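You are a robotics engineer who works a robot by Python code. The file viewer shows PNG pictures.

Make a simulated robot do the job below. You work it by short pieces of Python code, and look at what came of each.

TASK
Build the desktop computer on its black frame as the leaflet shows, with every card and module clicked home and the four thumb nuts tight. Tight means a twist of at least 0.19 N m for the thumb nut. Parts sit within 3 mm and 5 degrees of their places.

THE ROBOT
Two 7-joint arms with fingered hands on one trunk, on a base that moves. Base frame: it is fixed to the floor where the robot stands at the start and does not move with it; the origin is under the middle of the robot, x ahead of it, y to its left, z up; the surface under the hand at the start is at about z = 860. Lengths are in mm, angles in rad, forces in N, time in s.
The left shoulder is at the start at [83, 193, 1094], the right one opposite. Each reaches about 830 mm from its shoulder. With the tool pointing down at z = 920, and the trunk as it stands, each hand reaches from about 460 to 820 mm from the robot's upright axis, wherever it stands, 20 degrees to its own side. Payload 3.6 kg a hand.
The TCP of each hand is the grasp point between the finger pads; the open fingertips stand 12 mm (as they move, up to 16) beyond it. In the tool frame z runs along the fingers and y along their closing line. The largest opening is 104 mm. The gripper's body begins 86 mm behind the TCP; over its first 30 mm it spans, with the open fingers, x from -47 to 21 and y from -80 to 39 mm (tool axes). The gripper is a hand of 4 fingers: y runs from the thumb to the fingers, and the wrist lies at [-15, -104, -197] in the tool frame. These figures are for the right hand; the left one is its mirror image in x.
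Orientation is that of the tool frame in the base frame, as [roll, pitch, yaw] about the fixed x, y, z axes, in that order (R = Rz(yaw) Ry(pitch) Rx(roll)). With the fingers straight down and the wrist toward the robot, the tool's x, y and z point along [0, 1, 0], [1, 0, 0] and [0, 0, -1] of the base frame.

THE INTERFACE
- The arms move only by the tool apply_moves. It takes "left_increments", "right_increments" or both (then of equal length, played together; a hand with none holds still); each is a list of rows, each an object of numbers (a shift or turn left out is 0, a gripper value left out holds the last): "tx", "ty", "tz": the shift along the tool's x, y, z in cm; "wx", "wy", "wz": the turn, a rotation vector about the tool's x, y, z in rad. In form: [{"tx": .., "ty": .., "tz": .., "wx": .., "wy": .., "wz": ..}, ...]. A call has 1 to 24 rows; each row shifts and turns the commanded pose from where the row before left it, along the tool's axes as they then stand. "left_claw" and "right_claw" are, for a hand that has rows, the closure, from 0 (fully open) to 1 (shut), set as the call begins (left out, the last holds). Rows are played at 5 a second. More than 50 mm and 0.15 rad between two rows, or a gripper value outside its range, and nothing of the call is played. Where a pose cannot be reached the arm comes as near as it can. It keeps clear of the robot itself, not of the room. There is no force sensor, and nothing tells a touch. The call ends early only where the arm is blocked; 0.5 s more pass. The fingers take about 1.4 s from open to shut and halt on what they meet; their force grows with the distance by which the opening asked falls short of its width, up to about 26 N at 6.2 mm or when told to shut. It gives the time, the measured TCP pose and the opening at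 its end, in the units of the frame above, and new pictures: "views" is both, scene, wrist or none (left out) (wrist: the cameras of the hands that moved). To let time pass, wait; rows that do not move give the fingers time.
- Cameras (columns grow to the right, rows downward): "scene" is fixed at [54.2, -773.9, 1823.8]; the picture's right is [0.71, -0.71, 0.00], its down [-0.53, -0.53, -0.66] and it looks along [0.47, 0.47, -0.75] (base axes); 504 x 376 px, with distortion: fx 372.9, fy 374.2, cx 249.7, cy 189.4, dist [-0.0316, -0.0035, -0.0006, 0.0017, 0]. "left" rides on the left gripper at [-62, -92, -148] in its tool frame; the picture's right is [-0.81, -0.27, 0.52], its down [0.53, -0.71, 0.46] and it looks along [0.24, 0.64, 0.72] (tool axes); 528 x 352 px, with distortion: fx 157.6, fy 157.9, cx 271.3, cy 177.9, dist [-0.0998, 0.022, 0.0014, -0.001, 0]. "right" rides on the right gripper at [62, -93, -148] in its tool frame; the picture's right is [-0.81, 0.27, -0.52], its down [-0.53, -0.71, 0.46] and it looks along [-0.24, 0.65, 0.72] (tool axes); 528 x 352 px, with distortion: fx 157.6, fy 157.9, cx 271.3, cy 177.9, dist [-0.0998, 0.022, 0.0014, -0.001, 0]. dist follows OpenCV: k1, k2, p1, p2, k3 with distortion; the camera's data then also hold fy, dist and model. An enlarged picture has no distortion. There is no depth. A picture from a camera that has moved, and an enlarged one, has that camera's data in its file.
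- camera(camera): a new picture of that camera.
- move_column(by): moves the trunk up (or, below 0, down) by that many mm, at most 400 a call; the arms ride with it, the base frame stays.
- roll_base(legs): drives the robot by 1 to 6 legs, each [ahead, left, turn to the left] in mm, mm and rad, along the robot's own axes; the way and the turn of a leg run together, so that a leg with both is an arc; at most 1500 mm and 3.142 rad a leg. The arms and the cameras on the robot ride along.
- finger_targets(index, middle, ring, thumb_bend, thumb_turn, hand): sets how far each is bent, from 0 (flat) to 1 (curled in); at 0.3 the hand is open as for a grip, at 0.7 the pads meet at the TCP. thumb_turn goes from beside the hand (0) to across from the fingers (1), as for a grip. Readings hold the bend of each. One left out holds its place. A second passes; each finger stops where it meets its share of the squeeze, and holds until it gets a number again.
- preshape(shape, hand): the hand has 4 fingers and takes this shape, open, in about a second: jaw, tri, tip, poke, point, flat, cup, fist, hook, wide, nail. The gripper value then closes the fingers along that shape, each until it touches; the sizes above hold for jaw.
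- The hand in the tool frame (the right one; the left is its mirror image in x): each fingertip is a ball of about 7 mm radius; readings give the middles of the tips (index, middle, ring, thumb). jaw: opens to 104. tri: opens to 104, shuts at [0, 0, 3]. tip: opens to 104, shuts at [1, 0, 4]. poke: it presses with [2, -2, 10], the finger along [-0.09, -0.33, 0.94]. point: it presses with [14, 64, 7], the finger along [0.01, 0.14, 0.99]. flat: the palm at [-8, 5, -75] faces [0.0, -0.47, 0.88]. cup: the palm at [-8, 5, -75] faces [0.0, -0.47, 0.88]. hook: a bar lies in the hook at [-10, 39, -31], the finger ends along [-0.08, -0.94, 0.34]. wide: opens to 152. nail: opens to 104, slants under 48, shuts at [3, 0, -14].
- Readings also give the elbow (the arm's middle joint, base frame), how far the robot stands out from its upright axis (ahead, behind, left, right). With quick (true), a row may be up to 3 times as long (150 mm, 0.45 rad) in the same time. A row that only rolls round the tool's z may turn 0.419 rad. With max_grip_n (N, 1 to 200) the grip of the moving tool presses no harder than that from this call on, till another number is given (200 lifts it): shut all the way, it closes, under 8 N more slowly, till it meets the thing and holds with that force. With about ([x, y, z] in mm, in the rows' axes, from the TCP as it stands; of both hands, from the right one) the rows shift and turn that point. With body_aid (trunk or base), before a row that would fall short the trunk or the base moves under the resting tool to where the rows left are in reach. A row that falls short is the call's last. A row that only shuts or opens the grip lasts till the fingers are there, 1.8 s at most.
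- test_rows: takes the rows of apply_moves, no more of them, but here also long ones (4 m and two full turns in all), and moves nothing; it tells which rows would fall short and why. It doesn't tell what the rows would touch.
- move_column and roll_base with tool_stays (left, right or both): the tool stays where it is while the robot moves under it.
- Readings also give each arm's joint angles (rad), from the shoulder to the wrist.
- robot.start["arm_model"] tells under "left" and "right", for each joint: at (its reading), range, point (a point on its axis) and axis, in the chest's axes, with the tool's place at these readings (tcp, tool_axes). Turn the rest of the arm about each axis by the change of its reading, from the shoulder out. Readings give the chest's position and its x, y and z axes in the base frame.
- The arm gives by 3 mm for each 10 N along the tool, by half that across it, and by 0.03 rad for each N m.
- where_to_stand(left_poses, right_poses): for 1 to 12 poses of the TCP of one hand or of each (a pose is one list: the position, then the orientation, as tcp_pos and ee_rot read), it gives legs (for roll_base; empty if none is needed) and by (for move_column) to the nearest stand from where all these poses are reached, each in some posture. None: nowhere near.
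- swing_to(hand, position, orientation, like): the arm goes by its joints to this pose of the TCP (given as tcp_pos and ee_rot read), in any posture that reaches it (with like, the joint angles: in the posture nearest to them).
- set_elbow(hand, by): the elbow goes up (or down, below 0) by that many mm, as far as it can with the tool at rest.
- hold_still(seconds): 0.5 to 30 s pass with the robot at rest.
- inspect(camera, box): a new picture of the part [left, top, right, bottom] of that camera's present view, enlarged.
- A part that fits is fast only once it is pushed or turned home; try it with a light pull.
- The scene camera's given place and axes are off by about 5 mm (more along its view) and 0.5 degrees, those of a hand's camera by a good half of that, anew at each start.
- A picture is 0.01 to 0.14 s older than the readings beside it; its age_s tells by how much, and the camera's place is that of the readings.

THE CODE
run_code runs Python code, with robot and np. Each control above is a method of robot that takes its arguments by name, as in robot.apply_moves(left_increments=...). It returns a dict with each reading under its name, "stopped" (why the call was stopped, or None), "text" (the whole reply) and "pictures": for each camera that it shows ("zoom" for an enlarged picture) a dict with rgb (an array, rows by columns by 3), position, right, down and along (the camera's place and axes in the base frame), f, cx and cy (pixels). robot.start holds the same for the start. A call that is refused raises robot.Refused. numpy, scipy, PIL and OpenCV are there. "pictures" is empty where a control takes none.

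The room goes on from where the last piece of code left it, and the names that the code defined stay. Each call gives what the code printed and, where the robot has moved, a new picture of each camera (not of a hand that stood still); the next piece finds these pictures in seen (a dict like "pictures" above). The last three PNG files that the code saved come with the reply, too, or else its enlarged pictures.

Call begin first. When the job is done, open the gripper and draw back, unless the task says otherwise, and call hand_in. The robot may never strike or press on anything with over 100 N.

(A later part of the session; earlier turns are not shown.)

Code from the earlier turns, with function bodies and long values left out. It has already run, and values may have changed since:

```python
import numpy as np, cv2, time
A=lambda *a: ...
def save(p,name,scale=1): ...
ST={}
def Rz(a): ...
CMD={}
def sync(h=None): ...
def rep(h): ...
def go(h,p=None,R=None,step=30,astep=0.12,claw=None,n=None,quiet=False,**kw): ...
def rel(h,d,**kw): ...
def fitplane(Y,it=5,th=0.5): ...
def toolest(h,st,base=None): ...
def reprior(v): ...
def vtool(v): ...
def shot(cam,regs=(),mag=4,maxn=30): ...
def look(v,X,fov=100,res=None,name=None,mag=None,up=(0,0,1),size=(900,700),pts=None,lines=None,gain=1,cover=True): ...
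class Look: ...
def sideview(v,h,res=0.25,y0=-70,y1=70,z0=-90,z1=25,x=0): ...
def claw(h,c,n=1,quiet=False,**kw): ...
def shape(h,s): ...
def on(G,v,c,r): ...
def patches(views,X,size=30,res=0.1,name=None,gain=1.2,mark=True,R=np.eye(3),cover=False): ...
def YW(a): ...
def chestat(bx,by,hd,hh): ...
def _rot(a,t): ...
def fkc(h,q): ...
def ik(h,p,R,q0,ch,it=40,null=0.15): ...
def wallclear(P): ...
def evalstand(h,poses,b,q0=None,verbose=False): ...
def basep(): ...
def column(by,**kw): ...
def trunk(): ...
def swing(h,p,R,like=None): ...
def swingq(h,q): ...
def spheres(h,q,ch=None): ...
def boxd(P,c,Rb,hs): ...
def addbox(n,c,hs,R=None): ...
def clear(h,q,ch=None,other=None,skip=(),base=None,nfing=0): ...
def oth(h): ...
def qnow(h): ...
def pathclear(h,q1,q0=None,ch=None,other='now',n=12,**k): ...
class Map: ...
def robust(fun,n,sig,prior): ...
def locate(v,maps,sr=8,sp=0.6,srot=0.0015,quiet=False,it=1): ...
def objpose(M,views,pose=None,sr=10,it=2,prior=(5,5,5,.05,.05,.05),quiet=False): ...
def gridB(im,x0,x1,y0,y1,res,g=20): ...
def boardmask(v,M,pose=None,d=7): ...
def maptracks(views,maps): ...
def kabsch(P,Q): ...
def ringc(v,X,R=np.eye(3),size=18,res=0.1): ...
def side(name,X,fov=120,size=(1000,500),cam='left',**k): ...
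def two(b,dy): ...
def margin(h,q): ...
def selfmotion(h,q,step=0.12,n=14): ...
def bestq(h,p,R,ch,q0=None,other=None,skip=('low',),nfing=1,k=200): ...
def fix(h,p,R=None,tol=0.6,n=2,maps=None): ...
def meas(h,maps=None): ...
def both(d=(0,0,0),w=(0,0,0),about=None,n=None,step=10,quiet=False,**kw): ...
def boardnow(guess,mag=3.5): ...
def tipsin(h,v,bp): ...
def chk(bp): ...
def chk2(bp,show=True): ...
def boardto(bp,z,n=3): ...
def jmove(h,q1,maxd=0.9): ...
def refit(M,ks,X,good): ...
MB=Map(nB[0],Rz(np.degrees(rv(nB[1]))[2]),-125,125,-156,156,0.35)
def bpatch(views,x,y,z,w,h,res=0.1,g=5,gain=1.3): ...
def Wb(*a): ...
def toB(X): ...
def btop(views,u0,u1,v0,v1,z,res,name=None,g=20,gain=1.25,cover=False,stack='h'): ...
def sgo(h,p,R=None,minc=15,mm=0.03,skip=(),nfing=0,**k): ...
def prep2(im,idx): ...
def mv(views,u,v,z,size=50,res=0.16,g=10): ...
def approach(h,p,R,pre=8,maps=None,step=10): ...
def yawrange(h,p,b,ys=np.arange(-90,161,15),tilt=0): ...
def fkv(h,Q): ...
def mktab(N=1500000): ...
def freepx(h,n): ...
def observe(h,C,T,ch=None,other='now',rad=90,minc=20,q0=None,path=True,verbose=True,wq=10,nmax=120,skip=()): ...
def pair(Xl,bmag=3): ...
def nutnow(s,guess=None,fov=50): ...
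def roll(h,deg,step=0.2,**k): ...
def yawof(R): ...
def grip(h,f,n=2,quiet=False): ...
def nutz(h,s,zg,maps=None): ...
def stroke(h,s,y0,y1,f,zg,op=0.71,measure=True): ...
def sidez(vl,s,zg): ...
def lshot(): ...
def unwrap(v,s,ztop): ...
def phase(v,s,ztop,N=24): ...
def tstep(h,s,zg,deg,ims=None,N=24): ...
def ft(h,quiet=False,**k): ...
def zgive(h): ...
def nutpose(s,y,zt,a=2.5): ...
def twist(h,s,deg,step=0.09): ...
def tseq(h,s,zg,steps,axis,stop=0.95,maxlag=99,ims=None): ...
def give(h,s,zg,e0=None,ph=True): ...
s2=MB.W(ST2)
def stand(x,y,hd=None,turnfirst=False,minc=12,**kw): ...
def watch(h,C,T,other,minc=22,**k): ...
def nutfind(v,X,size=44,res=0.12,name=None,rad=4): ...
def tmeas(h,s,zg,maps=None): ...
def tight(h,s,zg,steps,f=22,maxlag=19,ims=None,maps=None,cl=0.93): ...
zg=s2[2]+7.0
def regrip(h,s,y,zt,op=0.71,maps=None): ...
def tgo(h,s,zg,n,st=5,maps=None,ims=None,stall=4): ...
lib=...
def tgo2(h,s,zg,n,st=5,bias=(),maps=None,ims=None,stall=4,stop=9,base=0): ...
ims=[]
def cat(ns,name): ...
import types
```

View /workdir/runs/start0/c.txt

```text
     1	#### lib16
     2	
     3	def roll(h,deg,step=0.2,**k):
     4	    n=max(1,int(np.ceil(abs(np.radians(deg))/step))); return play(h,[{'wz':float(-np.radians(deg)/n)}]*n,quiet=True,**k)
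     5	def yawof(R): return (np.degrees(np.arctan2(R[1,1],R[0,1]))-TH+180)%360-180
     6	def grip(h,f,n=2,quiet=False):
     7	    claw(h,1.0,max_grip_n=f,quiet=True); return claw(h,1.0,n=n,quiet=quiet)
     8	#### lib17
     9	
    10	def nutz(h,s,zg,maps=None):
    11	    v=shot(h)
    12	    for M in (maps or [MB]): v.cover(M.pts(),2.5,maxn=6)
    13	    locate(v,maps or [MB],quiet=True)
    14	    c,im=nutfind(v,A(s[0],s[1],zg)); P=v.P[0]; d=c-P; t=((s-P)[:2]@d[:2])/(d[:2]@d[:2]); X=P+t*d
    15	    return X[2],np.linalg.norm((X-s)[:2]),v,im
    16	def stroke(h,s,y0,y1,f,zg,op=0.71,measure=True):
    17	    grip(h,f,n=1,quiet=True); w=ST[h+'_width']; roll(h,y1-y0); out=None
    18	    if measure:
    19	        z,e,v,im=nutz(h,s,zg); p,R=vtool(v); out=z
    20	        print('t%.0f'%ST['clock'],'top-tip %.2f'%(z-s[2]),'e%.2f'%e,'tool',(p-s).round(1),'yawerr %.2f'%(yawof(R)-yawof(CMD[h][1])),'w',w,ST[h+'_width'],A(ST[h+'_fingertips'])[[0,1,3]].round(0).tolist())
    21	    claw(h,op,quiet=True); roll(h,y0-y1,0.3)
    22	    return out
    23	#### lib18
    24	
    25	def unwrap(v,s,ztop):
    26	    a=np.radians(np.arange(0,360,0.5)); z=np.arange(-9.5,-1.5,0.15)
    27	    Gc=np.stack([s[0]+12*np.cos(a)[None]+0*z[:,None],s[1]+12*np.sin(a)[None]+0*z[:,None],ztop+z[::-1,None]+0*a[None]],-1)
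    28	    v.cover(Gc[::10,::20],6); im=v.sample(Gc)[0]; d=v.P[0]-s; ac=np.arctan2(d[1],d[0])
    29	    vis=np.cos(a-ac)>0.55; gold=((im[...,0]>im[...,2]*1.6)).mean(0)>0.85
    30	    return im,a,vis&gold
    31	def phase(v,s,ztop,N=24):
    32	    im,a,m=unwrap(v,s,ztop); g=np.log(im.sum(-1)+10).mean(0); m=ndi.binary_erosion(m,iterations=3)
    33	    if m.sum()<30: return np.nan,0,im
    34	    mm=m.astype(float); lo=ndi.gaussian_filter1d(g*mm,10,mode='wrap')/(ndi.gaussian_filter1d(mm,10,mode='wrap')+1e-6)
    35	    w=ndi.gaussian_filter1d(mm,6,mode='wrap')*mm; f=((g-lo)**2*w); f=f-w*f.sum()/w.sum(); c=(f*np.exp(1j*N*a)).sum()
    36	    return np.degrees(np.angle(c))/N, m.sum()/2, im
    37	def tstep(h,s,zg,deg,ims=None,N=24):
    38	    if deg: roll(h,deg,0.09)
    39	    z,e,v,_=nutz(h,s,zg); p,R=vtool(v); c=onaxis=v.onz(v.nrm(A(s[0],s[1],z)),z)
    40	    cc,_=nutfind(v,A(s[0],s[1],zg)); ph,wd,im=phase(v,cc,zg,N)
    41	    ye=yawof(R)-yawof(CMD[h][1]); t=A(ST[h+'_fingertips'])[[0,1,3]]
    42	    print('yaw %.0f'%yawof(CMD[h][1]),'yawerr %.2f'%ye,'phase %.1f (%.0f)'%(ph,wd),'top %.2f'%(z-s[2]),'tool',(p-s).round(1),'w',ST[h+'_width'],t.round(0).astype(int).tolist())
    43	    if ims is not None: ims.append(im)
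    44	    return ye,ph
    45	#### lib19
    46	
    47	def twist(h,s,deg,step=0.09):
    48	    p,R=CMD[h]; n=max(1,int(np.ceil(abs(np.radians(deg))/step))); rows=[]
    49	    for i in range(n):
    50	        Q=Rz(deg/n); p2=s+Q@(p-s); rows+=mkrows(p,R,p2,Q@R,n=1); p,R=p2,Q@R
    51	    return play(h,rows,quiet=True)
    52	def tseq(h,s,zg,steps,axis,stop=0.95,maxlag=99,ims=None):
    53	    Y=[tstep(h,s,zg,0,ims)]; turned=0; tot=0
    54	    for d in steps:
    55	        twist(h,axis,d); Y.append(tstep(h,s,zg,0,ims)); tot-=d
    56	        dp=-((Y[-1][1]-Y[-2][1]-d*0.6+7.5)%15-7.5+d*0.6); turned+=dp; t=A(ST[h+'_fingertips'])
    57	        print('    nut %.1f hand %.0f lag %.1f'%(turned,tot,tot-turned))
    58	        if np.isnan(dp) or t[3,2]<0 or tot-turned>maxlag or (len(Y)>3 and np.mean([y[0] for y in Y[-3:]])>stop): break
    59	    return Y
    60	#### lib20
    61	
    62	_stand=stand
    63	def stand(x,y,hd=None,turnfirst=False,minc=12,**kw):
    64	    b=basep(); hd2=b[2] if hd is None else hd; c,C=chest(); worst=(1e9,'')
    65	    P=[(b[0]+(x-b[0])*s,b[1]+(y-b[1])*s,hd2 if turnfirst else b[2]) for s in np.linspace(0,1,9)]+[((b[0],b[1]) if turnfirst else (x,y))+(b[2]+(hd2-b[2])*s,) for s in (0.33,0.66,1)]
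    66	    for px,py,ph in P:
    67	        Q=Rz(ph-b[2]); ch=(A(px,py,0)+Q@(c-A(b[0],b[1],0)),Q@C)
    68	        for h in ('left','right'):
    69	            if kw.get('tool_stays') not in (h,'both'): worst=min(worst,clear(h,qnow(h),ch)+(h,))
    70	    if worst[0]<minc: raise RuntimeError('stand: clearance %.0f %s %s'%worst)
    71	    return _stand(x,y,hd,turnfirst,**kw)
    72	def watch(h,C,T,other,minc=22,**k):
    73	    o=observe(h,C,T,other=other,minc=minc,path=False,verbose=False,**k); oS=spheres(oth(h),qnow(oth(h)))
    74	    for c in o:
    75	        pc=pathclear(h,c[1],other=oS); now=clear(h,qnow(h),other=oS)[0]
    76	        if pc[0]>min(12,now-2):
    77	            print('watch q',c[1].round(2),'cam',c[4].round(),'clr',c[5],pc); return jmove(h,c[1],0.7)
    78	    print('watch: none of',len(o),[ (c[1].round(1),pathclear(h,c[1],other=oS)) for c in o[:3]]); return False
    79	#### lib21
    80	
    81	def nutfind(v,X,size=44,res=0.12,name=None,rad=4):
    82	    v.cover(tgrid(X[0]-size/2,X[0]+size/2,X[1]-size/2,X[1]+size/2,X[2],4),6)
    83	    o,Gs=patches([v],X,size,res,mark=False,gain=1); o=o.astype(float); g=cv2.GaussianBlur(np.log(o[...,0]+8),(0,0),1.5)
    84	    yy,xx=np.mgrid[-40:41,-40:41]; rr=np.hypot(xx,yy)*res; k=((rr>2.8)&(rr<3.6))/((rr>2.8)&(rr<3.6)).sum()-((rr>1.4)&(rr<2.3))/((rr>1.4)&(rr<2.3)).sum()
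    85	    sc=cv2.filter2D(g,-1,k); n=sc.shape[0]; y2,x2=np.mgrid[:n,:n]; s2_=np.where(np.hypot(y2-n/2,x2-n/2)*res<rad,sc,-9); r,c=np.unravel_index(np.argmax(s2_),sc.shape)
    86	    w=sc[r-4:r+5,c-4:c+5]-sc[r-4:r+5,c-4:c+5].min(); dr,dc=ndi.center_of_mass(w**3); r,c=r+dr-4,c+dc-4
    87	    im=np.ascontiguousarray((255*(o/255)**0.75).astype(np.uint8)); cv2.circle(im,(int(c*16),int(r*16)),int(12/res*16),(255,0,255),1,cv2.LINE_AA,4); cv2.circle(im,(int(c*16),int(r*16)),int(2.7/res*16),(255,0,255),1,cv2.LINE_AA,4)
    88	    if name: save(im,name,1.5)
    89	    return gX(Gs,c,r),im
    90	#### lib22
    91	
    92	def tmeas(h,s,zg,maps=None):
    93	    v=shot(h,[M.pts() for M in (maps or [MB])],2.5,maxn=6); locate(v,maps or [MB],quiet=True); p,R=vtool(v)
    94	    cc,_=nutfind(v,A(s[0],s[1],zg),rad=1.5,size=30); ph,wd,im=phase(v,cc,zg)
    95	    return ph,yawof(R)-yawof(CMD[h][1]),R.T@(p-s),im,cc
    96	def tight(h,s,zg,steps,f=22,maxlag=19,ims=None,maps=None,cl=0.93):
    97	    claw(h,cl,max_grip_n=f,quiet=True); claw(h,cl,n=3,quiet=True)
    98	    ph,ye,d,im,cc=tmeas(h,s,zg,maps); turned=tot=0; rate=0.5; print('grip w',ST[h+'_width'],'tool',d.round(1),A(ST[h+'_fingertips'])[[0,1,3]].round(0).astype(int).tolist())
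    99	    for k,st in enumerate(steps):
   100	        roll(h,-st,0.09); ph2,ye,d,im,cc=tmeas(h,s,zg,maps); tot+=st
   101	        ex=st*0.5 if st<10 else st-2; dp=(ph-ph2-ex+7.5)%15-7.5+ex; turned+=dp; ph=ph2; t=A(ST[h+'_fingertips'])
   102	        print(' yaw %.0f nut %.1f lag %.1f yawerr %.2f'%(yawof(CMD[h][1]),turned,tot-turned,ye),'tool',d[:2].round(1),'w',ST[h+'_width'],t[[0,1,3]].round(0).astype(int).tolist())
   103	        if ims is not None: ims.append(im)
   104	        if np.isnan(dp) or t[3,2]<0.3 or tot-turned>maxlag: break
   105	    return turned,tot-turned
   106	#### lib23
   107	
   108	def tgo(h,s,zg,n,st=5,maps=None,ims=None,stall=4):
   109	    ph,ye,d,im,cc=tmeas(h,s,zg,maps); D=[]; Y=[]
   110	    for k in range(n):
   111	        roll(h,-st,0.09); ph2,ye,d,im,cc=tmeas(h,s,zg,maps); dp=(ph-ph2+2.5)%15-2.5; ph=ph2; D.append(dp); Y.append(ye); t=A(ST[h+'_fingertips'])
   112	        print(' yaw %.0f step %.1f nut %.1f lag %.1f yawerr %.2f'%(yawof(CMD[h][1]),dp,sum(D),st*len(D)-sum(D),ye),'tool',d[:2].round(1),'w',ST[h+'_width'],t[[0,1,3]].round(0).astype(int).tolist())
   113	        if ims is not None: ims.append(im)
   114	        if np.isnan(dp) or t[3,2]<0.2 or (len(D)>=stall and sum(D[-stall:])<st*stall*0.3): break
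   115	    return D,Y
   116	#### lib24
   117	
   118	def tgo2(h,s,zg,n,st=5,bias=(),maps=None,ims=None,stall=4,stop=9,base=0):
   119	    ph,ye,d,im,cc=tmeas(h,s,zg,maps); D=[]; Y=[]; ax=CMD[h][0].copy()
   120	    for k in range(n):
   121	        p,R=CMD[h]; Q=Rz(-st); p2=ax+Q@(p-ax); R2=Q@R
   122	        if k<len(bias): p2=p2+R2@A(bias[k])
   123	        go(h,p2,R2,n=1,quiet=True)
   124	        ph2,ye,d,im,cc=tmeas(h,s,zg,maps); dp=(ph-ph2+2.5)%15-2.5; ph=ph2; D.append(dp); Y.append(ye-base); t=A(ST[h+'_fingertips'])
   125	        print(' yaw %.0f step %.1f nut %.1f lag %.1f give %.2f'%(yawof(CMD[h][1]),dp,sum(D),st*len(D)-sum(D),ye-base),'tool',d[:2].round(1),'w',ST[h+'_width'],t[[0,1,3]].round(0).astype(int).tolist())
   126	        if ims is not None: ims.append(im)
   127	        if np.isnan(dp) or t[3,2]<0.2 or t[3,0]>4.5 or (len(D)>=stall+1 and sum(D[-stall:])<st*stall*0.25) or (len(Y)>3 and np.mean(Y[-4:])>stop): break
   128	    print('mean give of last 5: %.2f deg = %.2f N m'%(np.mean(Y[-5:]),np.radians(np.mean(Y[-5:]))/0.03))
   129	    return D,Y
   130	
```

View /workdir/runs/start0

```text
673M	/workdir/runs/start0
156K	/workdir/runs/start0/a.png
16K	/workdir/runs/start0/a.txt
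260K	/workdir/runs/start0/b.png
12K	/workdir/runs/start0/b.txt
1.9M	/workdir/runs/start0/board.png
780K	/workdir/runs/start0/c.png
8.0K	/workdir/runs/start0/c.txt
984K	/workdir/runs/start0/frame.png
2.5M	/workdir/runs/start0/leaf.png
1.3M	/workdir/runs/start0/leaf2.png
1.7M	/workdir/runs/start0/leaf3.png
4.0K	/workdir/runs/start0/lib1.py
4.0K	/workdir/runs/start0/lib10.py
4.0K	/workdir/runs/start0/lib11.py
4.0K	/workdir/runs/start0/lib12.py
4.0K	/workdir/runs/start0/lib13.py
4.0K	/workdir/runs/start0/lib14.py
4.0K	/workdir/runs/start0/lib15.py
4.0K	/workdir/runs/start0/lib16.py
4.0K	/workdir/runs/start0/lib17.py
4.0K	/workdir/runs/start0/lib18.py
4.0K	/workdir/runs/start0/lib19.py
8.0K	/workdir/runs/start0/lib2.py
4.0K	/workdir/runs/start0/lib20.py
4.0K	/workdir/runs/start0/lib21.py
4.0K	/workdir/runs/start0/lib22.py
4.0K	/workdir/runs/start0/lib23.py
4.0K	/workdir/runs/start0/lib24.py
8.0K	/workdir/runs/start0/lib3.py
8.0K	/workdir/runs/start0/lib4.py
4.0K	/workdir/runs/start0/lib5.py
4.0K	/workdir/runs/start0/lib6.py
4.0K	/workdir/runs/start0/lib7.py
4.0K	/workdir/runs/start0/lib8.py
4.0K	/workdir/runs/start0/lib9.py
4.0K	/workdir/runs/start0/now.json
557M	/workdir/runs/start0/pics
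4.0K	/workdir/runs/start0/pics/000_left.json
264K	/workdir/runs/start0/pics/000_left.png
4.0K	/workdir/runs/start0/pics/000_right.json
252K	/workdir/runs/start0/pics/000_right.png
4.0K	/workdir/runs/start0/pics/000_scene.json
296K	/workdir/runs/start0/pics/000_scene.png
4.0K	/workdir/runs/start0/pics/001_left.json
268K	/workdir/runs/start0/pics/001_left.png
4.0K	/workdir/runs/start0/pics/001_right.json
252K	/workdir/runs/start0/pics/001_right.png
4.0K	/workdir/runs/start0/pics/001_scene.json
296K	/workdir/runs/start0/pics/001_scene.png
4.0K	/workdir/runs/start0/pics/002_zoom.json
284K	/workdir/runs/start0/pics/002_zoom.png
4.0K	/workdir/runs/start0/pics/003_zoom.json
280K	/workdir/runs/start0/pics/003_zoom.png
4.0K	/workdir/runs/start0/pics/004_zoom.json
296K	/workdir/runs/start0/pics/004_zoom.png
4.0K	/workdir/runs/start0/pics/005_zoom.json
272K	/workdir/runs/start0/pics/005_zoom.png
4.0K	/workdir/runs/start0/pics/006_zoom.json
256K	/workdir/runs/start0/pics/006_zoom.png
4.0K	/workdir/runs/start0/pics/007_zoom.json
272K	/workdir/runs/start0/pics/007_zoom.png
4.0K	/workdir/runs/start0/pics/008_zoom.json
272K	/workdir/runs/start0/pics/008_zoom.png
4.0K	/workdir/runs/start0/pics/010_left.json
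268K	/workdir/runs/start0/pics/010_left.png
4.0K	/workdir/runs/start0/pics/010_right.json
256K	/workdir/runs/start0/pics/010_right.png
4.0K	/workdir/runs/start0/pics/010_scene.json
296K	/workdir/runs/start0/pics/010_scene.png
4.0K	/workdir/runs/start0/pics/012_left.json
272K	/workdir/runs/start0/pics/012_left.png
4.0K	/workdir/runs/start0/pics/013_left.json
272K	/workdir/runs/start0/pics/013_left.png
4.0K	/workdir/runs/start0/pics/013_right.json
256K	/workdir/runs/start0/pics/013_right.png
4.0K	/workdir/runs/start0/pics/013_scene.json
292K	/workdir/runs/start0/pics/013_scene.png
4.0K	/workdir/runs/start0/pics/014_zoom.json
248K	/workdir/runs/start0/pics/014_zoom.png
4.0K	/workdir/runs/start0/pics/015_zoom.json
224K	/workdir/runs/start0/pics/015_zoom.png
4.0K	/workdir/runs/start0/pics/016_zoom.json
220K	/workdir/runs/start0/pics/016_zoom.png
4.0K	/workdir/runs/start0/pics/017_zoom.json
232K	/workdir/runs/start0/pics/017_zoom.png
4.0K	/workdir/runs/start0/pics/018_zoom.json
248K	/workdir/runs/start0/pics/018_zoom.png
4.0K	/workdir/runs/start0/pics/019_zoom.json
248K	/workdir/runs/start0/pics/019_zoom.png
4.0K	/workdir/runs/start0/pics/020_zoom.json
252K	/workdir/runs/start0/pics/020_zoom.png
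4.0K	/workdir/runs/start0/pics/021_zoom.json
236K	/workdir/runs/start0/pics/021_zoom.png
4.0K	/workdir/runs/start0/pics/022_zoom.json
240K	/workdir/runs/start0/pics/022_zoom.png
4.0K	/workdir/runs/start0/pics/023_zoom.json
244K	/workdir/runs/start0/pics/023_zoom.png
4.0K	/workdir/runs/start0/pics/024_zoom.json
232K	/workdir/runs/start0/pics/024_zoom.png
4.0K	/workdir/runs/start0/pics/025_zoom.json
244K	/workdir/runs/start0/pics/025_zoom.png
4.0K	/workdir/runs/start0/pics/026_zoom.json
256K	/workdir/runs/start0/pics/026_zoom.png
4.0K	/workdir/runs/start0/pics/027_zoom.json
260K	/workdir/runs/start0/pics/027_zoom.png
4.0K	/workdir/runs/start0/pics/028_zoom.json
260K	/workdir/runs/start0/pics/028_zoom.png
4.0K	/workdir/runs/start0/pics/029_zoom.json
244K	/workdir/runs/start0/pics/029_zoom.png
4.0K	/workdir/runs/start0/pics/030_zoom.json
236K	/workdir/runs/start0/pics/030_zoom.png
4.0K	/workdir/runs/start0/pics/031_zoom.json
228K	/workdir/runs/start0/pics/031_zoom.png
4.0K	/workdir/runs/start0/pics/032_zoom.json
220K	/workdir/runs/start0/pics/032_zoom.png
4.0K	/workdir/runs/start0/pics/033_left.json
268K	/workdir/runs/start0/pics/033_left.png
4.0K	/workdir/runs/start0/pics/034_zoom.json
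272K	/workdir/runs/start0/pics/034_zoom.png
4.0K	/workdir/runs/start0/pics/035_zoom.json
228K	/workdir/runs/start0/pics/035_zoom.png
4.0K	/workdir/runs/start0/pics/036_zoom.json
256K	/workdir/runs/start0/pics/036_zoom.png
4.0K	/workdir/runs/start0/pics/037_zoom.json
268K	/workdir/runs/start0/pics/037_zoom.png
4.0K	/workdir/runs/start0/pics/038_zoom.json
220K	/workdir/runs/start0/pics/038_zoom.png
4.0K	/workdir/runs/start0/pics/039_zoom.json
228K	/workdir/runs/start0/pics/039_zoom.png
4.0K	/workdir/runs/start0/pics/040_zoom.json
220K	/workdir/runs/start0/pics/040_zoom.png
4.0K	/workdir/runs/start0/pics/041_zoom.json
232K	/workdir/runs/start0/pics/041_zoom.png
4.0K	/workdir/runs/start0/pics/042_zoom.json
236K	/workdir/runs/start0/pics/042_zoom.png
4.0K	/workdir/runs/start0/pics/043_zoom.json
256K	/workdir/runs/start0/pics/043_zoom.png
4.0K	/workdir/runs/start0/pics/044_zoom.json
252K	/workdir/runs/start0/pics/044_zoom.png
4.0K	/workdir/runs/start0/pics/045_zoom.json
228K	/workdir/runs/start0/pics/045_zoom.png
4.0K	/workdir/runs/start0/pics/046_zoom.json
240K	/workdir/runs/start0/pics/046_zoom.png
4.0K	/workdir/runs/start0/pics/047_zoom.json
260K	/workdir/runs/start0/pics/047_zoom.png
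4.0K	/workdir/runs/start0/pics/048_zoom.json
244K	/workdir/runs/start0/pics/048_zoom.png
4.0K	/workdir/runs/start0/pics/049_zoom.json
248K	/workdir/runs/start0/pics/049_zoom.png
4.0K	/workdir/runs/start0/pics/050_zoom.json
280K	/workdir/runs/start0/pics/050_zoom.png
4.0K	/workdir/runs/start0/pics/051_left.json
268K	/workdir/runs/start0/pics/051_left.png
4.0K	/workdir/runs/start0/pics/051_right.json
252K	/workdir/runs/start0/pics/051_right.png
4.0K	/workdir/runs/start0/pics/051_scene.json
292K	/workdir/runs/start0/pics/051_scene.png
4.0K	/workdir/runs/start0/pics/052_left.json
264K	/workdir/runs/start0/pics/052_left.png
4.0K	/workdir/runs/start0/pics/053_zoom.json
256K	/workdir/runs/start0/pics/053_zoom.png
4.0K	/workdir/runs/start0/pics/054_zoom.json
200K	/workdir/runs/start0/pics/054_zoom.png
4.0K	/workdir/runs/start0/pics/055_zoom.json
252K	/workdir/runs/start0/pics/055_zoom.png
4.0K	/workdir/runs/start0/pics/056_zoom.json
212K	/workdir/runs/start0/pics/056_zoom.png
4.0K	/workdir/runs/start0/pics/057_zoom.json
184K	/workdir/runs/start0/pics/057_zoom.png
4.0K	/workdir/runs/start0/pics/058_zoom.json
216K	/workdir/runs/start0/pics/058_zoom.png
4.0K	/workdir/runs/start0/pics/059_zoom.json
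176K	/workdir/runs/start0/pics/059_zoom.png
4.0K	/workdir/runs/start0/pics/060_zoom.json
184K	/workdir/runs/start0/pics/060_zoom.png
4.0K	/workdir/runs/start0/pics/061_zoom.json
228K	/workdir/runs/start0/pics/061_zoom.png
4.0K	/workdir/runs/start0/pics/062_zoom.json
184K	/workdir/runs/start0/pics/062_zoom.png
4.0K	/workdir/runs/start0/pics/063_zoom.json
176K	/workdir/runs/start0/pics/063_zoom.png
4.0K	/workdir/runs/start0/pics/064_zoom.json
220K	/workdir/runs/start0/pics/064_zoom.png
< truncated lines 185-4688 >
4.0K	/workdir/runs/start0/pics/905_zoom.json
228K	/workdir/runs/start0/pics/905_zoom.png
4.0K	/workdir/runs/start0/pics/906_zoom.json
208K	/workdir/runs/start0/pics/906_zoom.png
4.0K	/workdir/runs/start0/pics/907_zoom.json
224K	/workdir/runs/start0/pics/907_zoom.png
4.0K	/workdir/runs/start0/pics/908_zoom.json
208K	/workdir/runs/start0/pics/908_zoom.png
4.0K	/workdir/runs/start0/pics/909_zoom.json
196K	/workdir/runs/start0/pics/909_zoom.png
4.0K	/workdir/runs/start0/pics/910_zoom.json
200K	/workdir/runs/start0/pics/910_zoom.png
4.0K	/workdir/runs/start0/pics/911_zoom.json
228K	/workdir/runs/start0/pics/911_zoom.png
4.0K	/workdir/runs/start0/pics/912_zoom.json
224K	/workdir/runs/start0/pics/912_zoom.png
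4.0K	/workdir/runs/start0/pics/913_zoom.json
208K	/workdir/runs/start0/pics/913_zoom.png
4.0K	/workdir/runs/start0/pics/914_zoom.json
232K	/workdir/runs/start0/pics/914_zoom.png
4.0K	/workdir/runs/start0/pics/915_zoom.json
224K	/workdir/runs/start0/pics/915_zoom.png
4.0K	/workdir/runs/start0/pics/917_left.json
272K	/workdir/runs/start0/pics/917_left.png
4.0K	/workdir/runs/start0/pics/918_zoom.json
228K	/workdir/runs/start0/pics/918_zoom.png
4.0K	/workdir/runs/start0/pics/919_zoom.json
216K	/workdir/runs/start0/pics/919_zoom.png
4.0K	/workdir/runs/start0/pics/920_zoom.json
212K	/workdir/runs/start0/pics/920_zoom.png
4.0K	/workdir/runs/start0/pics/921_zoom.json
228K	/workdir/runs/start0/pics/921_zoom.png
4.0K	/workdir/runs/start0/pics/922_zoom.json
212K	/workdir/runs/start0/pics/922_zoom.png
4.0K	/workdir/runs/start0/pics/923_zoom.json
216K	/workdir/runs/start0/pics/923_zoom.png
4.0K	/workdir/runs/start0/pics/924_zoom.json
200K	/workdir/runs/start0/pics/924_zoom.png
4.0K	/workdir/runs/start0/pics/925_zoom.json
204K	/workdir/runs/start0/pics/925_zoom.png
4.0K	/workdir/runs/start0/pics/926_zoom.json
236K	/workdir/runs/start0/pics/926_zoom.png
4.0K	/workdir/runs/start0/pics/927_zoom.json
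192K	/workdir/runs/start0/pics/927_zoom.png
4.0K	/workdir/runs/start0/pics/928_zoom.json
184K	/workdir/runs/start0/pics/928_zoom.png
4.0K	/workdir/runs/start0/pics/929_zoom.json
208K	/workdir/runs/start0/pics/929_zoom.png
4.0K	/workdir/runs/start0/pics/931_left.json
268K	/workdir/runs/start0/pics/931_left.png
4.0K	/workdir/runs/start0/pics/932_zoom.json
236K	/workdir/runs/start0/pics/932_zoom.png
4.0K	/workdir/runs/start0/pics/933_zoom.json
220K	/workdir/runs/start0/pics/933_zoom.png
4.0K	/workdir/runs/start0/pics/934_zoom.json
200K	/workdir/runs/start0/pics/934_zoom.png
4.0K	/workdir/runs/start0/pics/935_zoom.json
216K	/workdir/runs/start0/pics/935_zoom.png
4.0K	/workdir/runs/start0/pics/936_zoom.json
228K	/workdir/runs/start0/pics/936_zoom.png
4.0K	/workdir/runs/start0/pics/937_zoom.json
220K	/workdir/runs/start0/pics/937_zoom.png
4.0K	/workdir/runs/start0/pics/938_zoom.json
200K	/workdir/runs/start0/pics/938_zoom.png
4.0K	/workdir/runs/start0/pics/939_zoom.json
212K	/workdir/runs/start0/pics/939_zoom.png
4.0K	/workdir/runs/start0/pics/940_zoom.json
220K	/workdir/runs/start0/pics/940_zoom.png
4.0K	/workdir/runs/start0/pics/941_zoom.json
196K	/workdir/runs/start0/pics/941_zoom.png
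4.0K	/workdir/runs/start0/pics/942_zoom.json
188K	/workdir/runs/start0/pics/942_zoom.png
4.0K	/workdir/runs/start0/pics/943_zoom.json
188K	/workdir/runs/start0/pics/943_zoom.png
4.0K	/workdir/runs/start0/pics/944_left.json
264K	/workdir/runs/start0/pics/944_left.png
4.0K	/workdir/runs/start0/pics/944_right.json
248K	/workdir/runs/start0/pics/944_right.png
4.0K	/workdir/runs/start0/pics/944_scene.json
288K	/workdir/runs/start0/pics/944_scene.png
4.0K	/workdir/runs/start0/pics/945_scene.json
288K	/workdir/runs/start0/pics/945_scene.png
4.0K	/workdir/runs/start0/pics/946_zoom.json
272K	/workdir/runs/start0/pics/946_zoom.png
4.0K	/workdir/runs/start0/pics/947_zoom.json
248K	/workdir/runs/start0/pics/947_zoom.png
4.0K	/workdir/runs/start0/pics/948_zoom.json
224K	/workdir/runs/start0/pics/948_zoom.png
4.0K	/workdir/runs/start0/pics/949_zoom.json
252K	/workdir/runs/start0/pics/949_zoom.png
4.0K	/workdir/runs/start0/pics/950_zoom.json
236K	/workdir/runs/start0/pics/950_zoom.png
4.0K	/workdir/runs/start0/pics/951_zoom.json
204K	/workdir/runs/start0/pics/951_zoom.png
4.0K	/workdir/runs/start0/pics/952_zoom.json
220K	/workdir/runs/start0/pics/952_zoom.png
4.0K	/workdir/runs/start0/pics/953_zoom.json
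248K	/workdir/runs/start0/pics/953_zoom.png
4.0K	/workdir/runs/start0/pics/954_zoom.json
240K	/workdir/runs/start0/pics/954_zoom.png
4.0K	/workdir/runs/start0/pics/955_zoom.json
240K	/workdir/runs/start0/pics/955_zoom.png
4.0K	/workdir/runs/start0/pics/956_zoom.json
232K	/workdir/runs/start0/pics/956_zoom.png
4.0K	/workdir/runs/start0/pics/957_zoom.json
216K	/workdir/runs/start0/pics/957_zoom.png
4.0K	/workdir/runs/start0/pics/958_zoom.json
216K	/workdir/runs/start0/pics/958_zoom.png
4.0K	/workdir/runs/start0/pics/959_right.json
252K	/workdir/runs/start0/pics/959_right.png
4.0K	/workdir/runs/start0/pics/960_zoom.json
204K	/workdir/runs/start0/pics/960_zoom.png
4.0K	/workdir/runs/start0/pics/961_zoom.json
208K	/workdir/runs/start0/pics/961_zoom.png
4.0K	/workdir/runs/start0/pics/962_zoom.json
204K	/workdir/runs/start0/pics/962_zoom.png
4.0K	/workdir/runs/start0/pics/963_zoom.json
220K	/workdir/runs/start0/pics/963_zoom.png
4.0K	/workdir/runs/start0/pics/964_zoom.json
192K	/workdir/runs/start0/pics/964_zoom.png
4.0K	/workdir/runs/start0/pics/965_zoom.json
204K	/workdir/runs/start0/pics/965_zoom.png
4.0K	/workdir/runs/start0/pics/966_zoom.json
220K	/workdir/runs/start0/pics/966_zoom.png
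4.0K	/workdir/runs/start0/pics/967_zoom.json
192K	/workdir/runs/start0/pics/967_zoom.png
4.0K	/workdir/runs/start0/pics/968_zoom.json
204K	/workdir/runs/start0/pics/968_zoom.png
4.0K	/workdir/runs/start0/pics/969_zoom.json
212K	/workdir/runs/start0/pics/969_zoom.png
4.0K	/workdir/runs/start0/pics/970_zoom.json
228K	/workdir/runs/start0/pics/970_zoom.png
4.0K	/workdir/runs/start0/pics/971_zoom.json
228K	/workdir/runs/start0/pics/971_zoom.png
4.0K	/workdir/runs/start0/pics/975_right.json
244K	/workdir/runs/start0/pics/975_right.png
4.0K	/workdir/runs/start0/pics/976_zoom.json
192K	/workdir/runs/start0/pics/976_zoom.png
4.0K	/workdir/runs/start0/pics/977_left.json
284K	/workdir/runs/start0/pics/977_left.png
4.0K	/workdir/runs/start0/pics/977_right.json
244K	/workdir/runs/start0/pics/977_right.png
4.0K	/workdir/runs/start0/pics/977_scene.json
288K	/workdir/runs/start0/pics/977_scene.png
4.0K	/workdir/runs/start0/pics/979_right.json
240K	/workdir/runs/start0/pics/979_right.png
4.0K	/workdir/runs/start0/pics/981_right.json
240K	/workdir/runs/start0/pics/981_right.png
4.0K	/workdir/runs/start0/pics/985_right.json
240K	/workdir/runs/start0/pics/985_right.png
4.0K	/workdir/runs/start0/pics/986_zoom.json
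192K	/workdir/runs/start0/pics/986_zoom.png
4.0K	/workdir/runs/start0/pics/988_right.json
240K	/workdir/runs/start0/pics/988_right.png
4.0K	/workdir/runs/start0/pics/989_zoom.json
196K	/workdir/runs/start0/pics/989_zoom.png
4.0K	/workdir/runs/start0/pics/990_left.json
284K	/workdir/runs/start0/pics/990_left.png
4.0K	/workdir/runs/start0/pics/991_zoom.json
228K	/workdir/runs/start0/pics/991_zoom.png
4.0K	/workdir/runs/start0/pics/992_left.json
284K	/workdir/runs/start0/pics/992_left.png
4.0K	/workdir/runs/start0/pics/992_right.json
244K	/workdir/runs/start0/pics/992_right.png
4.0K	/workdir/runs/start0/pics/992_scene.json
288K	/workdir/runs/start0/pics/992_scene.png
4.0K	/workdir/runs/start0/pics/994_left.json
276K	/workdir/runs/start0/pics/994_left.png
4.0K	/workdir/runs/start0/pics/994_right.json
244K	/workdir/runs/start0/pics/994_right.png
4.0K	/workdir/runs/start0/pics/994_scene.json
288K	/workdir/runs/start0/pics/994_scene.png
4.0K	/workdir/runs/start0/pics/995_scene.json
288K	/workdir/runs/start0/pics/995_scene.png
4.0K	/workdir/runs/start0/pics/996_left.json
276K	/workdir/runs/start0/pics/996_left.png
4.0K	/workdir/runs/start0/pics/996_right.json
280K	/workdir/runs/start0/pics/996_right.png
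4.0K	/workdir/runs/start0/pics/996_scene.json
288K	/workdir/runs/start0/pics/996_scene.png
0	/workdir/runs/start0/printed.txt
1.3M	/workdir/runs/start0/right_r.png
1.6M	/workdir/runs/start0/right_s.png
4.0K	/workdir/runs/start0/z.png
```

View /workdir/runs/start0/leaf3.png

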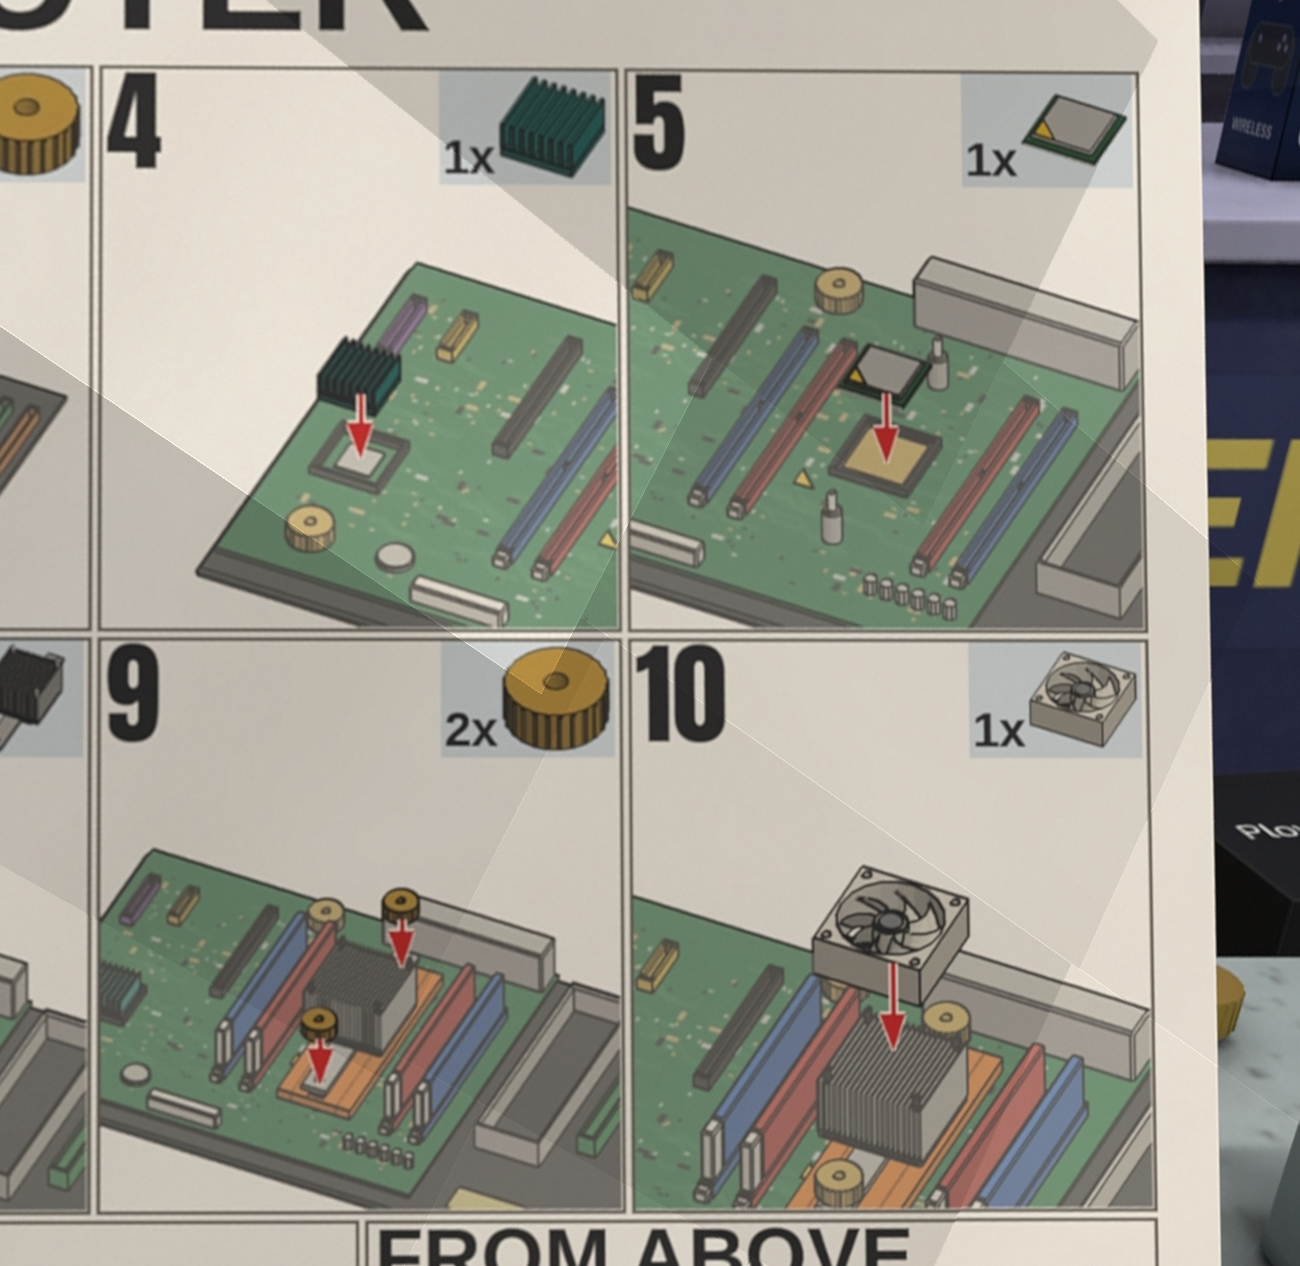

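View /workdir/runs/start0/leaf.png

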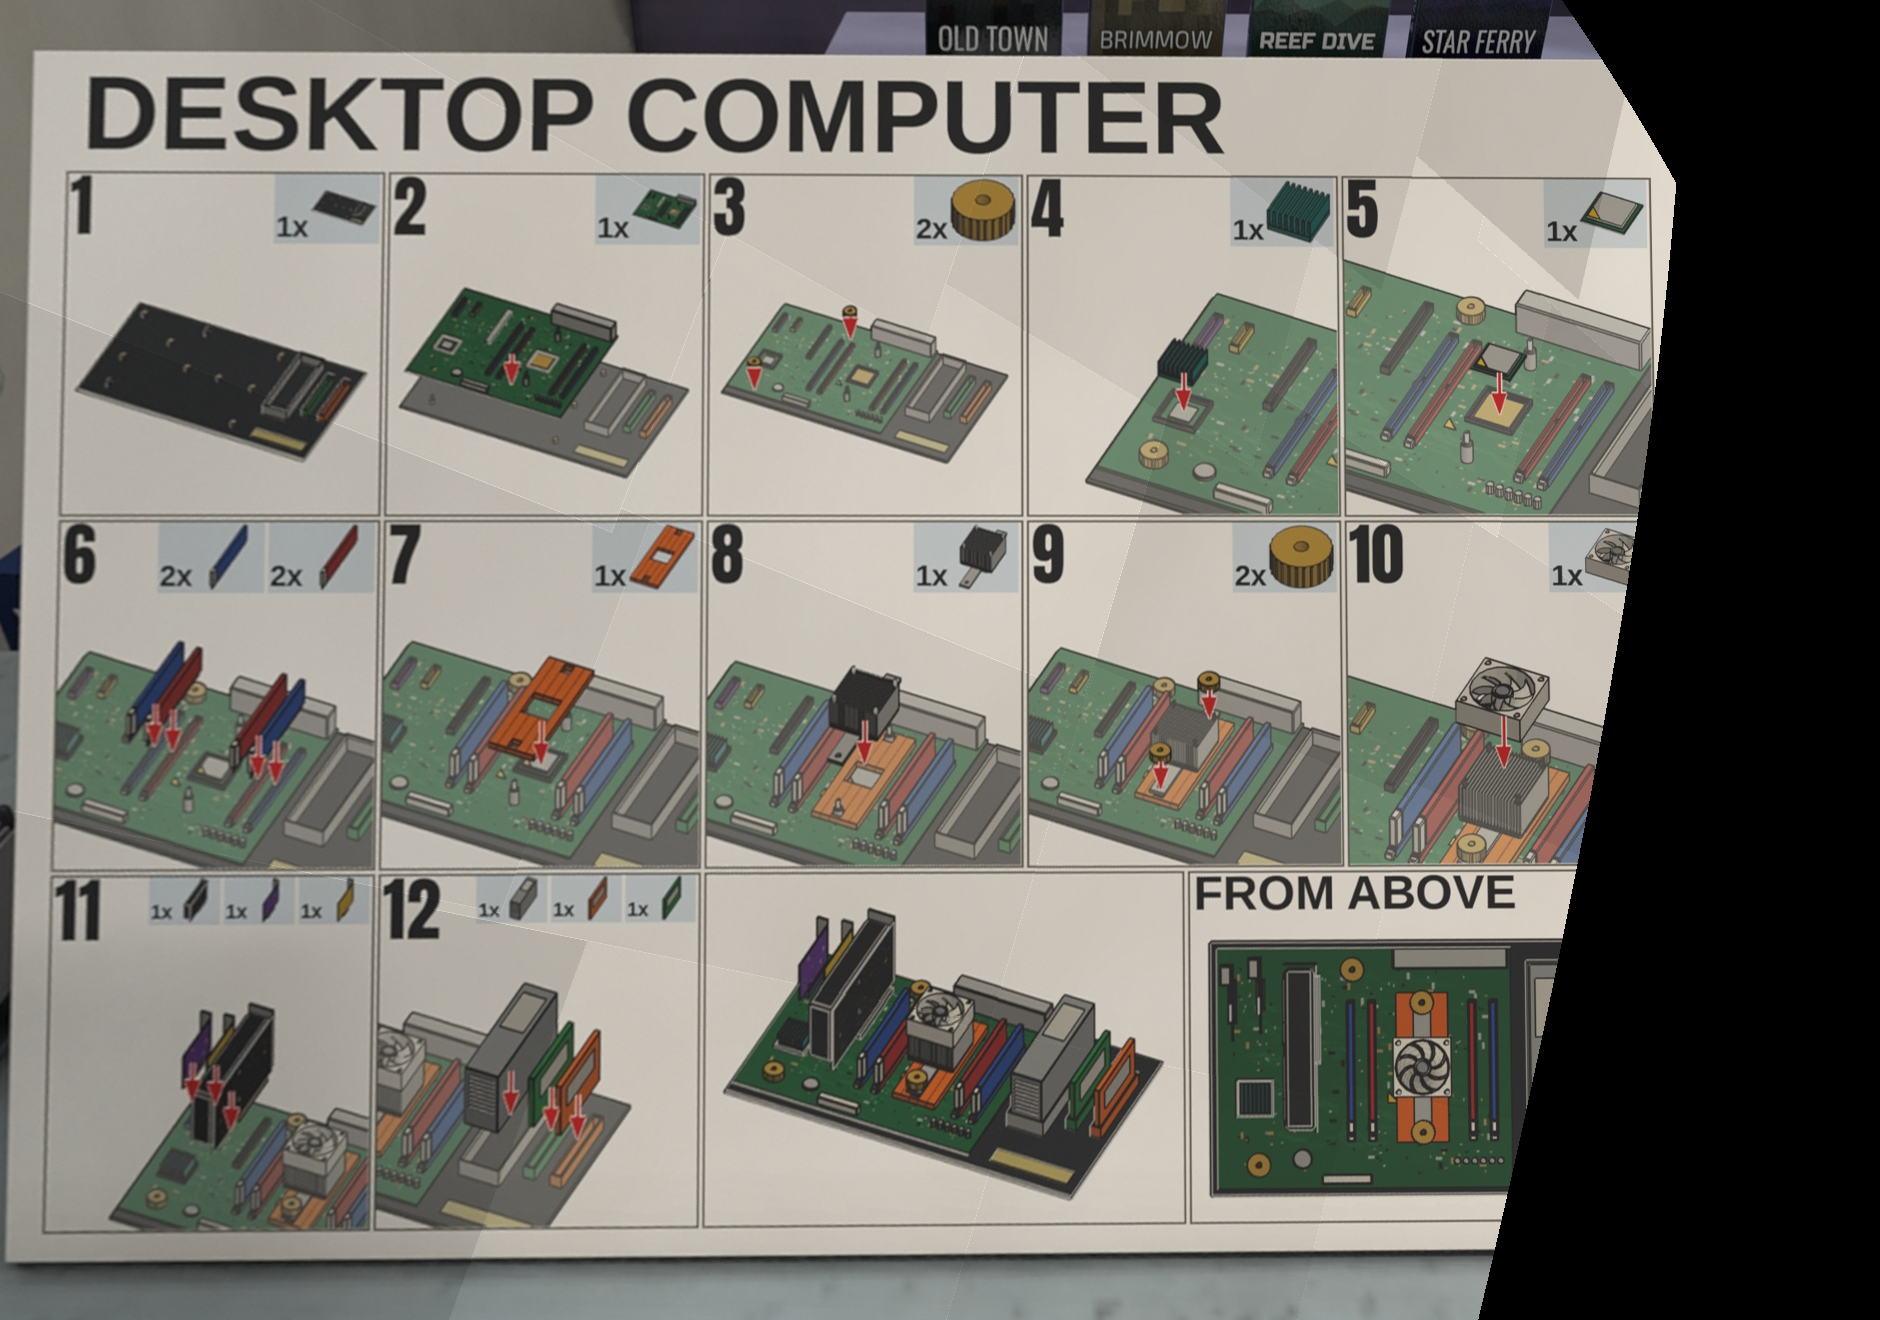

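View /workdir/runs/start0/right_r.png

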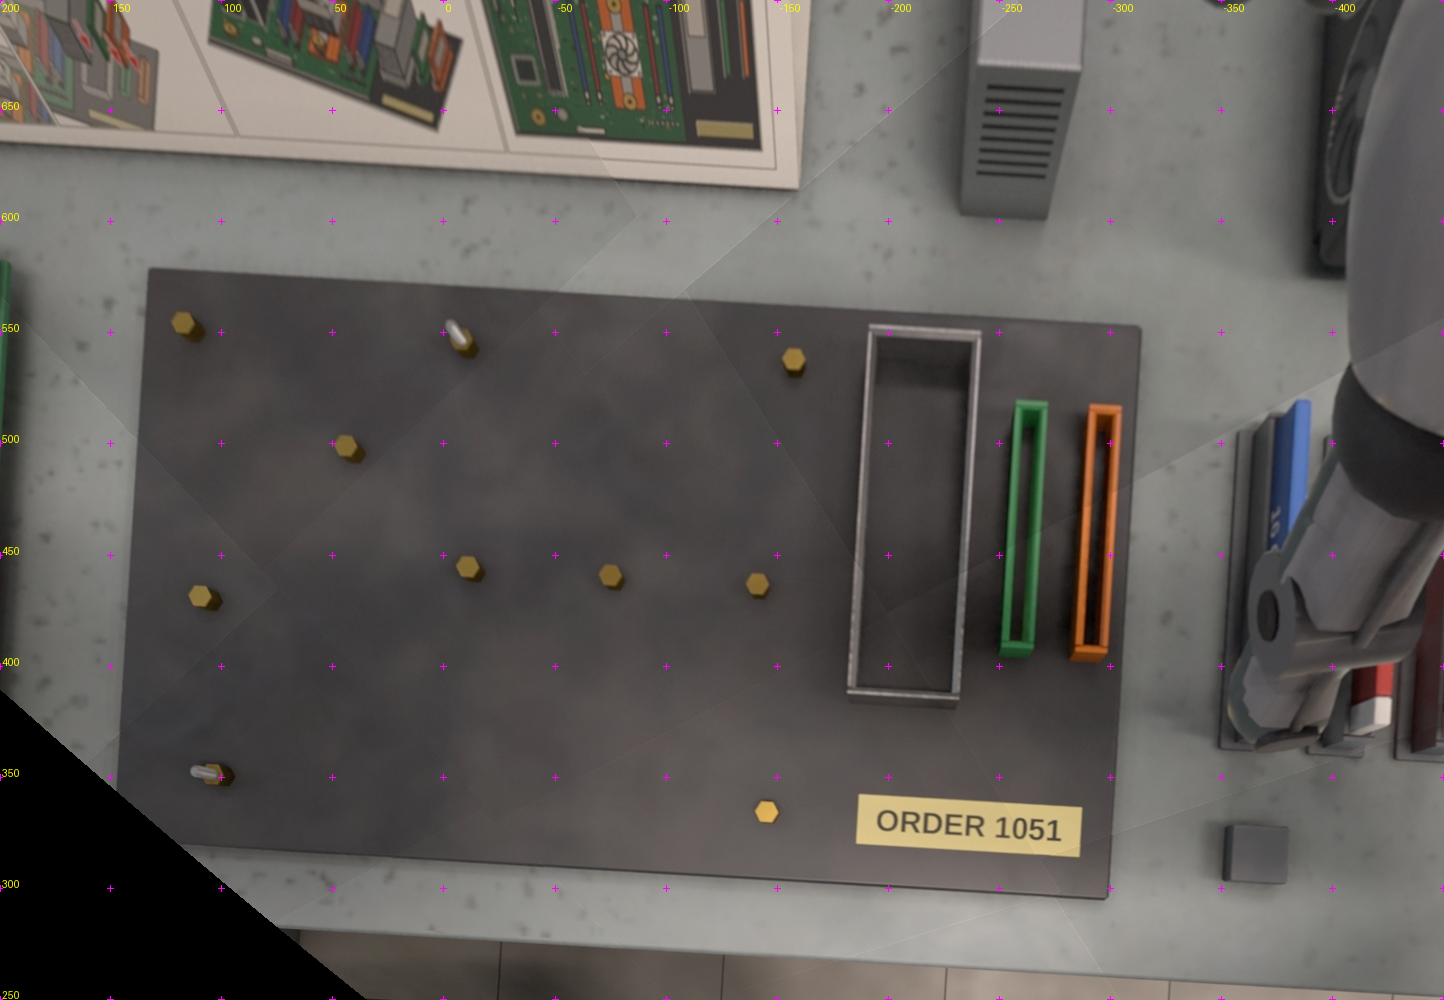

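```python
claw('right',0.70); rep('right'); print(ST.keys())
```

```text
right claw 0.7 w 30.0 [[8.1, 22.1, 3.5], [-8.6, 22.3, 3.9], [-25.1, -6.8, -56.1], [0.2, -24.5, 3.1]] [0.58, 0.58, 0.95, 0.58, 1.0] 
r t643 p [356.   97.  894.4] err [ 2.3 -0.3  0.1] [ 0.1 -0.1  0.4] w 30.0 q [ 2.25  0.53 -1.99  1.97  0.95 -0.86  1.19] 
dict_keys(['stopped', 'clock', 'left_tcp_pos', 'left_ee_rot', 'left_width', 'left_shape', 'left_bend', 'left_fingertips', 'left_joint angles', 'left_elbow', 'right_tcp_pos', 'right_ee_rot', 'right_width', 'right_shape', 'right_bend', 'right_fingertips', 'right_joint angles', 'right_elbow', 'trunk travel left (down, up)', 'robot x, y, heading', 'stands out', 'chest position', 'chest axes', 'arm_model', "left joints allow a turn about the tool's z of", 'stopped in row 11 (left hand)', "right joints allow a turn about the tool's z of", 'left hand out of reach, approached as far as the arm can'])
at 643 s; pictures: scene, right
```

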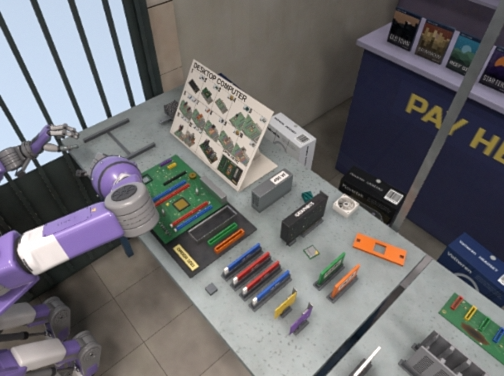

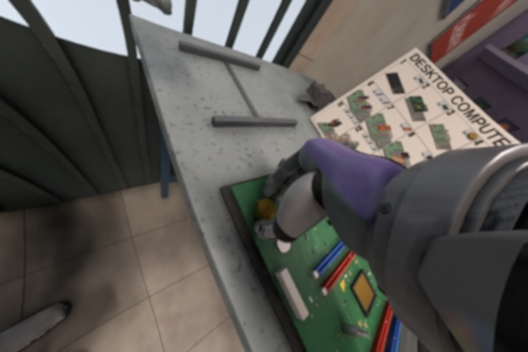

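```python
h='right'; sync(h); rel(h,(0,0,35),step=10)
shape(h,'tip'); claw(h,0.68,n=3)
zg2=MB.W((-99,110.5,15))[2]; print(s2,zg2)
sgo(h,A(s2[0],s2[1],zg2+22),YW(75),skip=('low',))
print(fix(h,A(s2[0],s2[1],zg2+22),YW(75),maps=[MB]))
vl=shot('left'); look(vl,s2+A(0,0,20),130,name='a.png',gain=1.3)
```

```text
r t644 p [354.5  97.9 928.3] err [-1.5  0.9 -1.1] [0. 0. 0.] w 30.0 q [ 2.34  0.55 -1.94  2.    1.07 -0.91  1.13] 
right tip w 98.5 [[0.8, 57.8, 2.2], [-9.7, -3.8, -44.0], [-25.1, -6.8, -56.1], [0.5, -59.3, 2.1]] 
right claw 0.68 w 31.0 [[0.3, 24.2, 4.2], [-9.2, -4.0, -46.8], [-25.1, -6.8, -56.1], [0.4, -24.5, 2.9]] [0.57, 0.93, 0.95, 0.58, 1.0] 
[352.838  98.37  888.009] 894.8085438772683
r t649 p [351.4  98.9 916.2] err [-1.4  0.5 -0.6] [ 0.2  0.  -0.3] w 31.0 q [ 2.27  0.6  -1.94  1.82  1.64 -0.64  0.04] 
fix right [ 0.71 -0.49  0.31] [-0.19  0.29 -0.15] q [ 2.27  0.59 -1.93  1.81  1.66 -0.65  0.02]
(array([353.543,  97.882, 917.118]), array([[-0.947,  0.321, -0.005],
       [ 0.321,  0.947, -0.003],
       [ 0.004, -0.005, -1.   ]]))
at 650 s; pictures: scene, right, a.png
```

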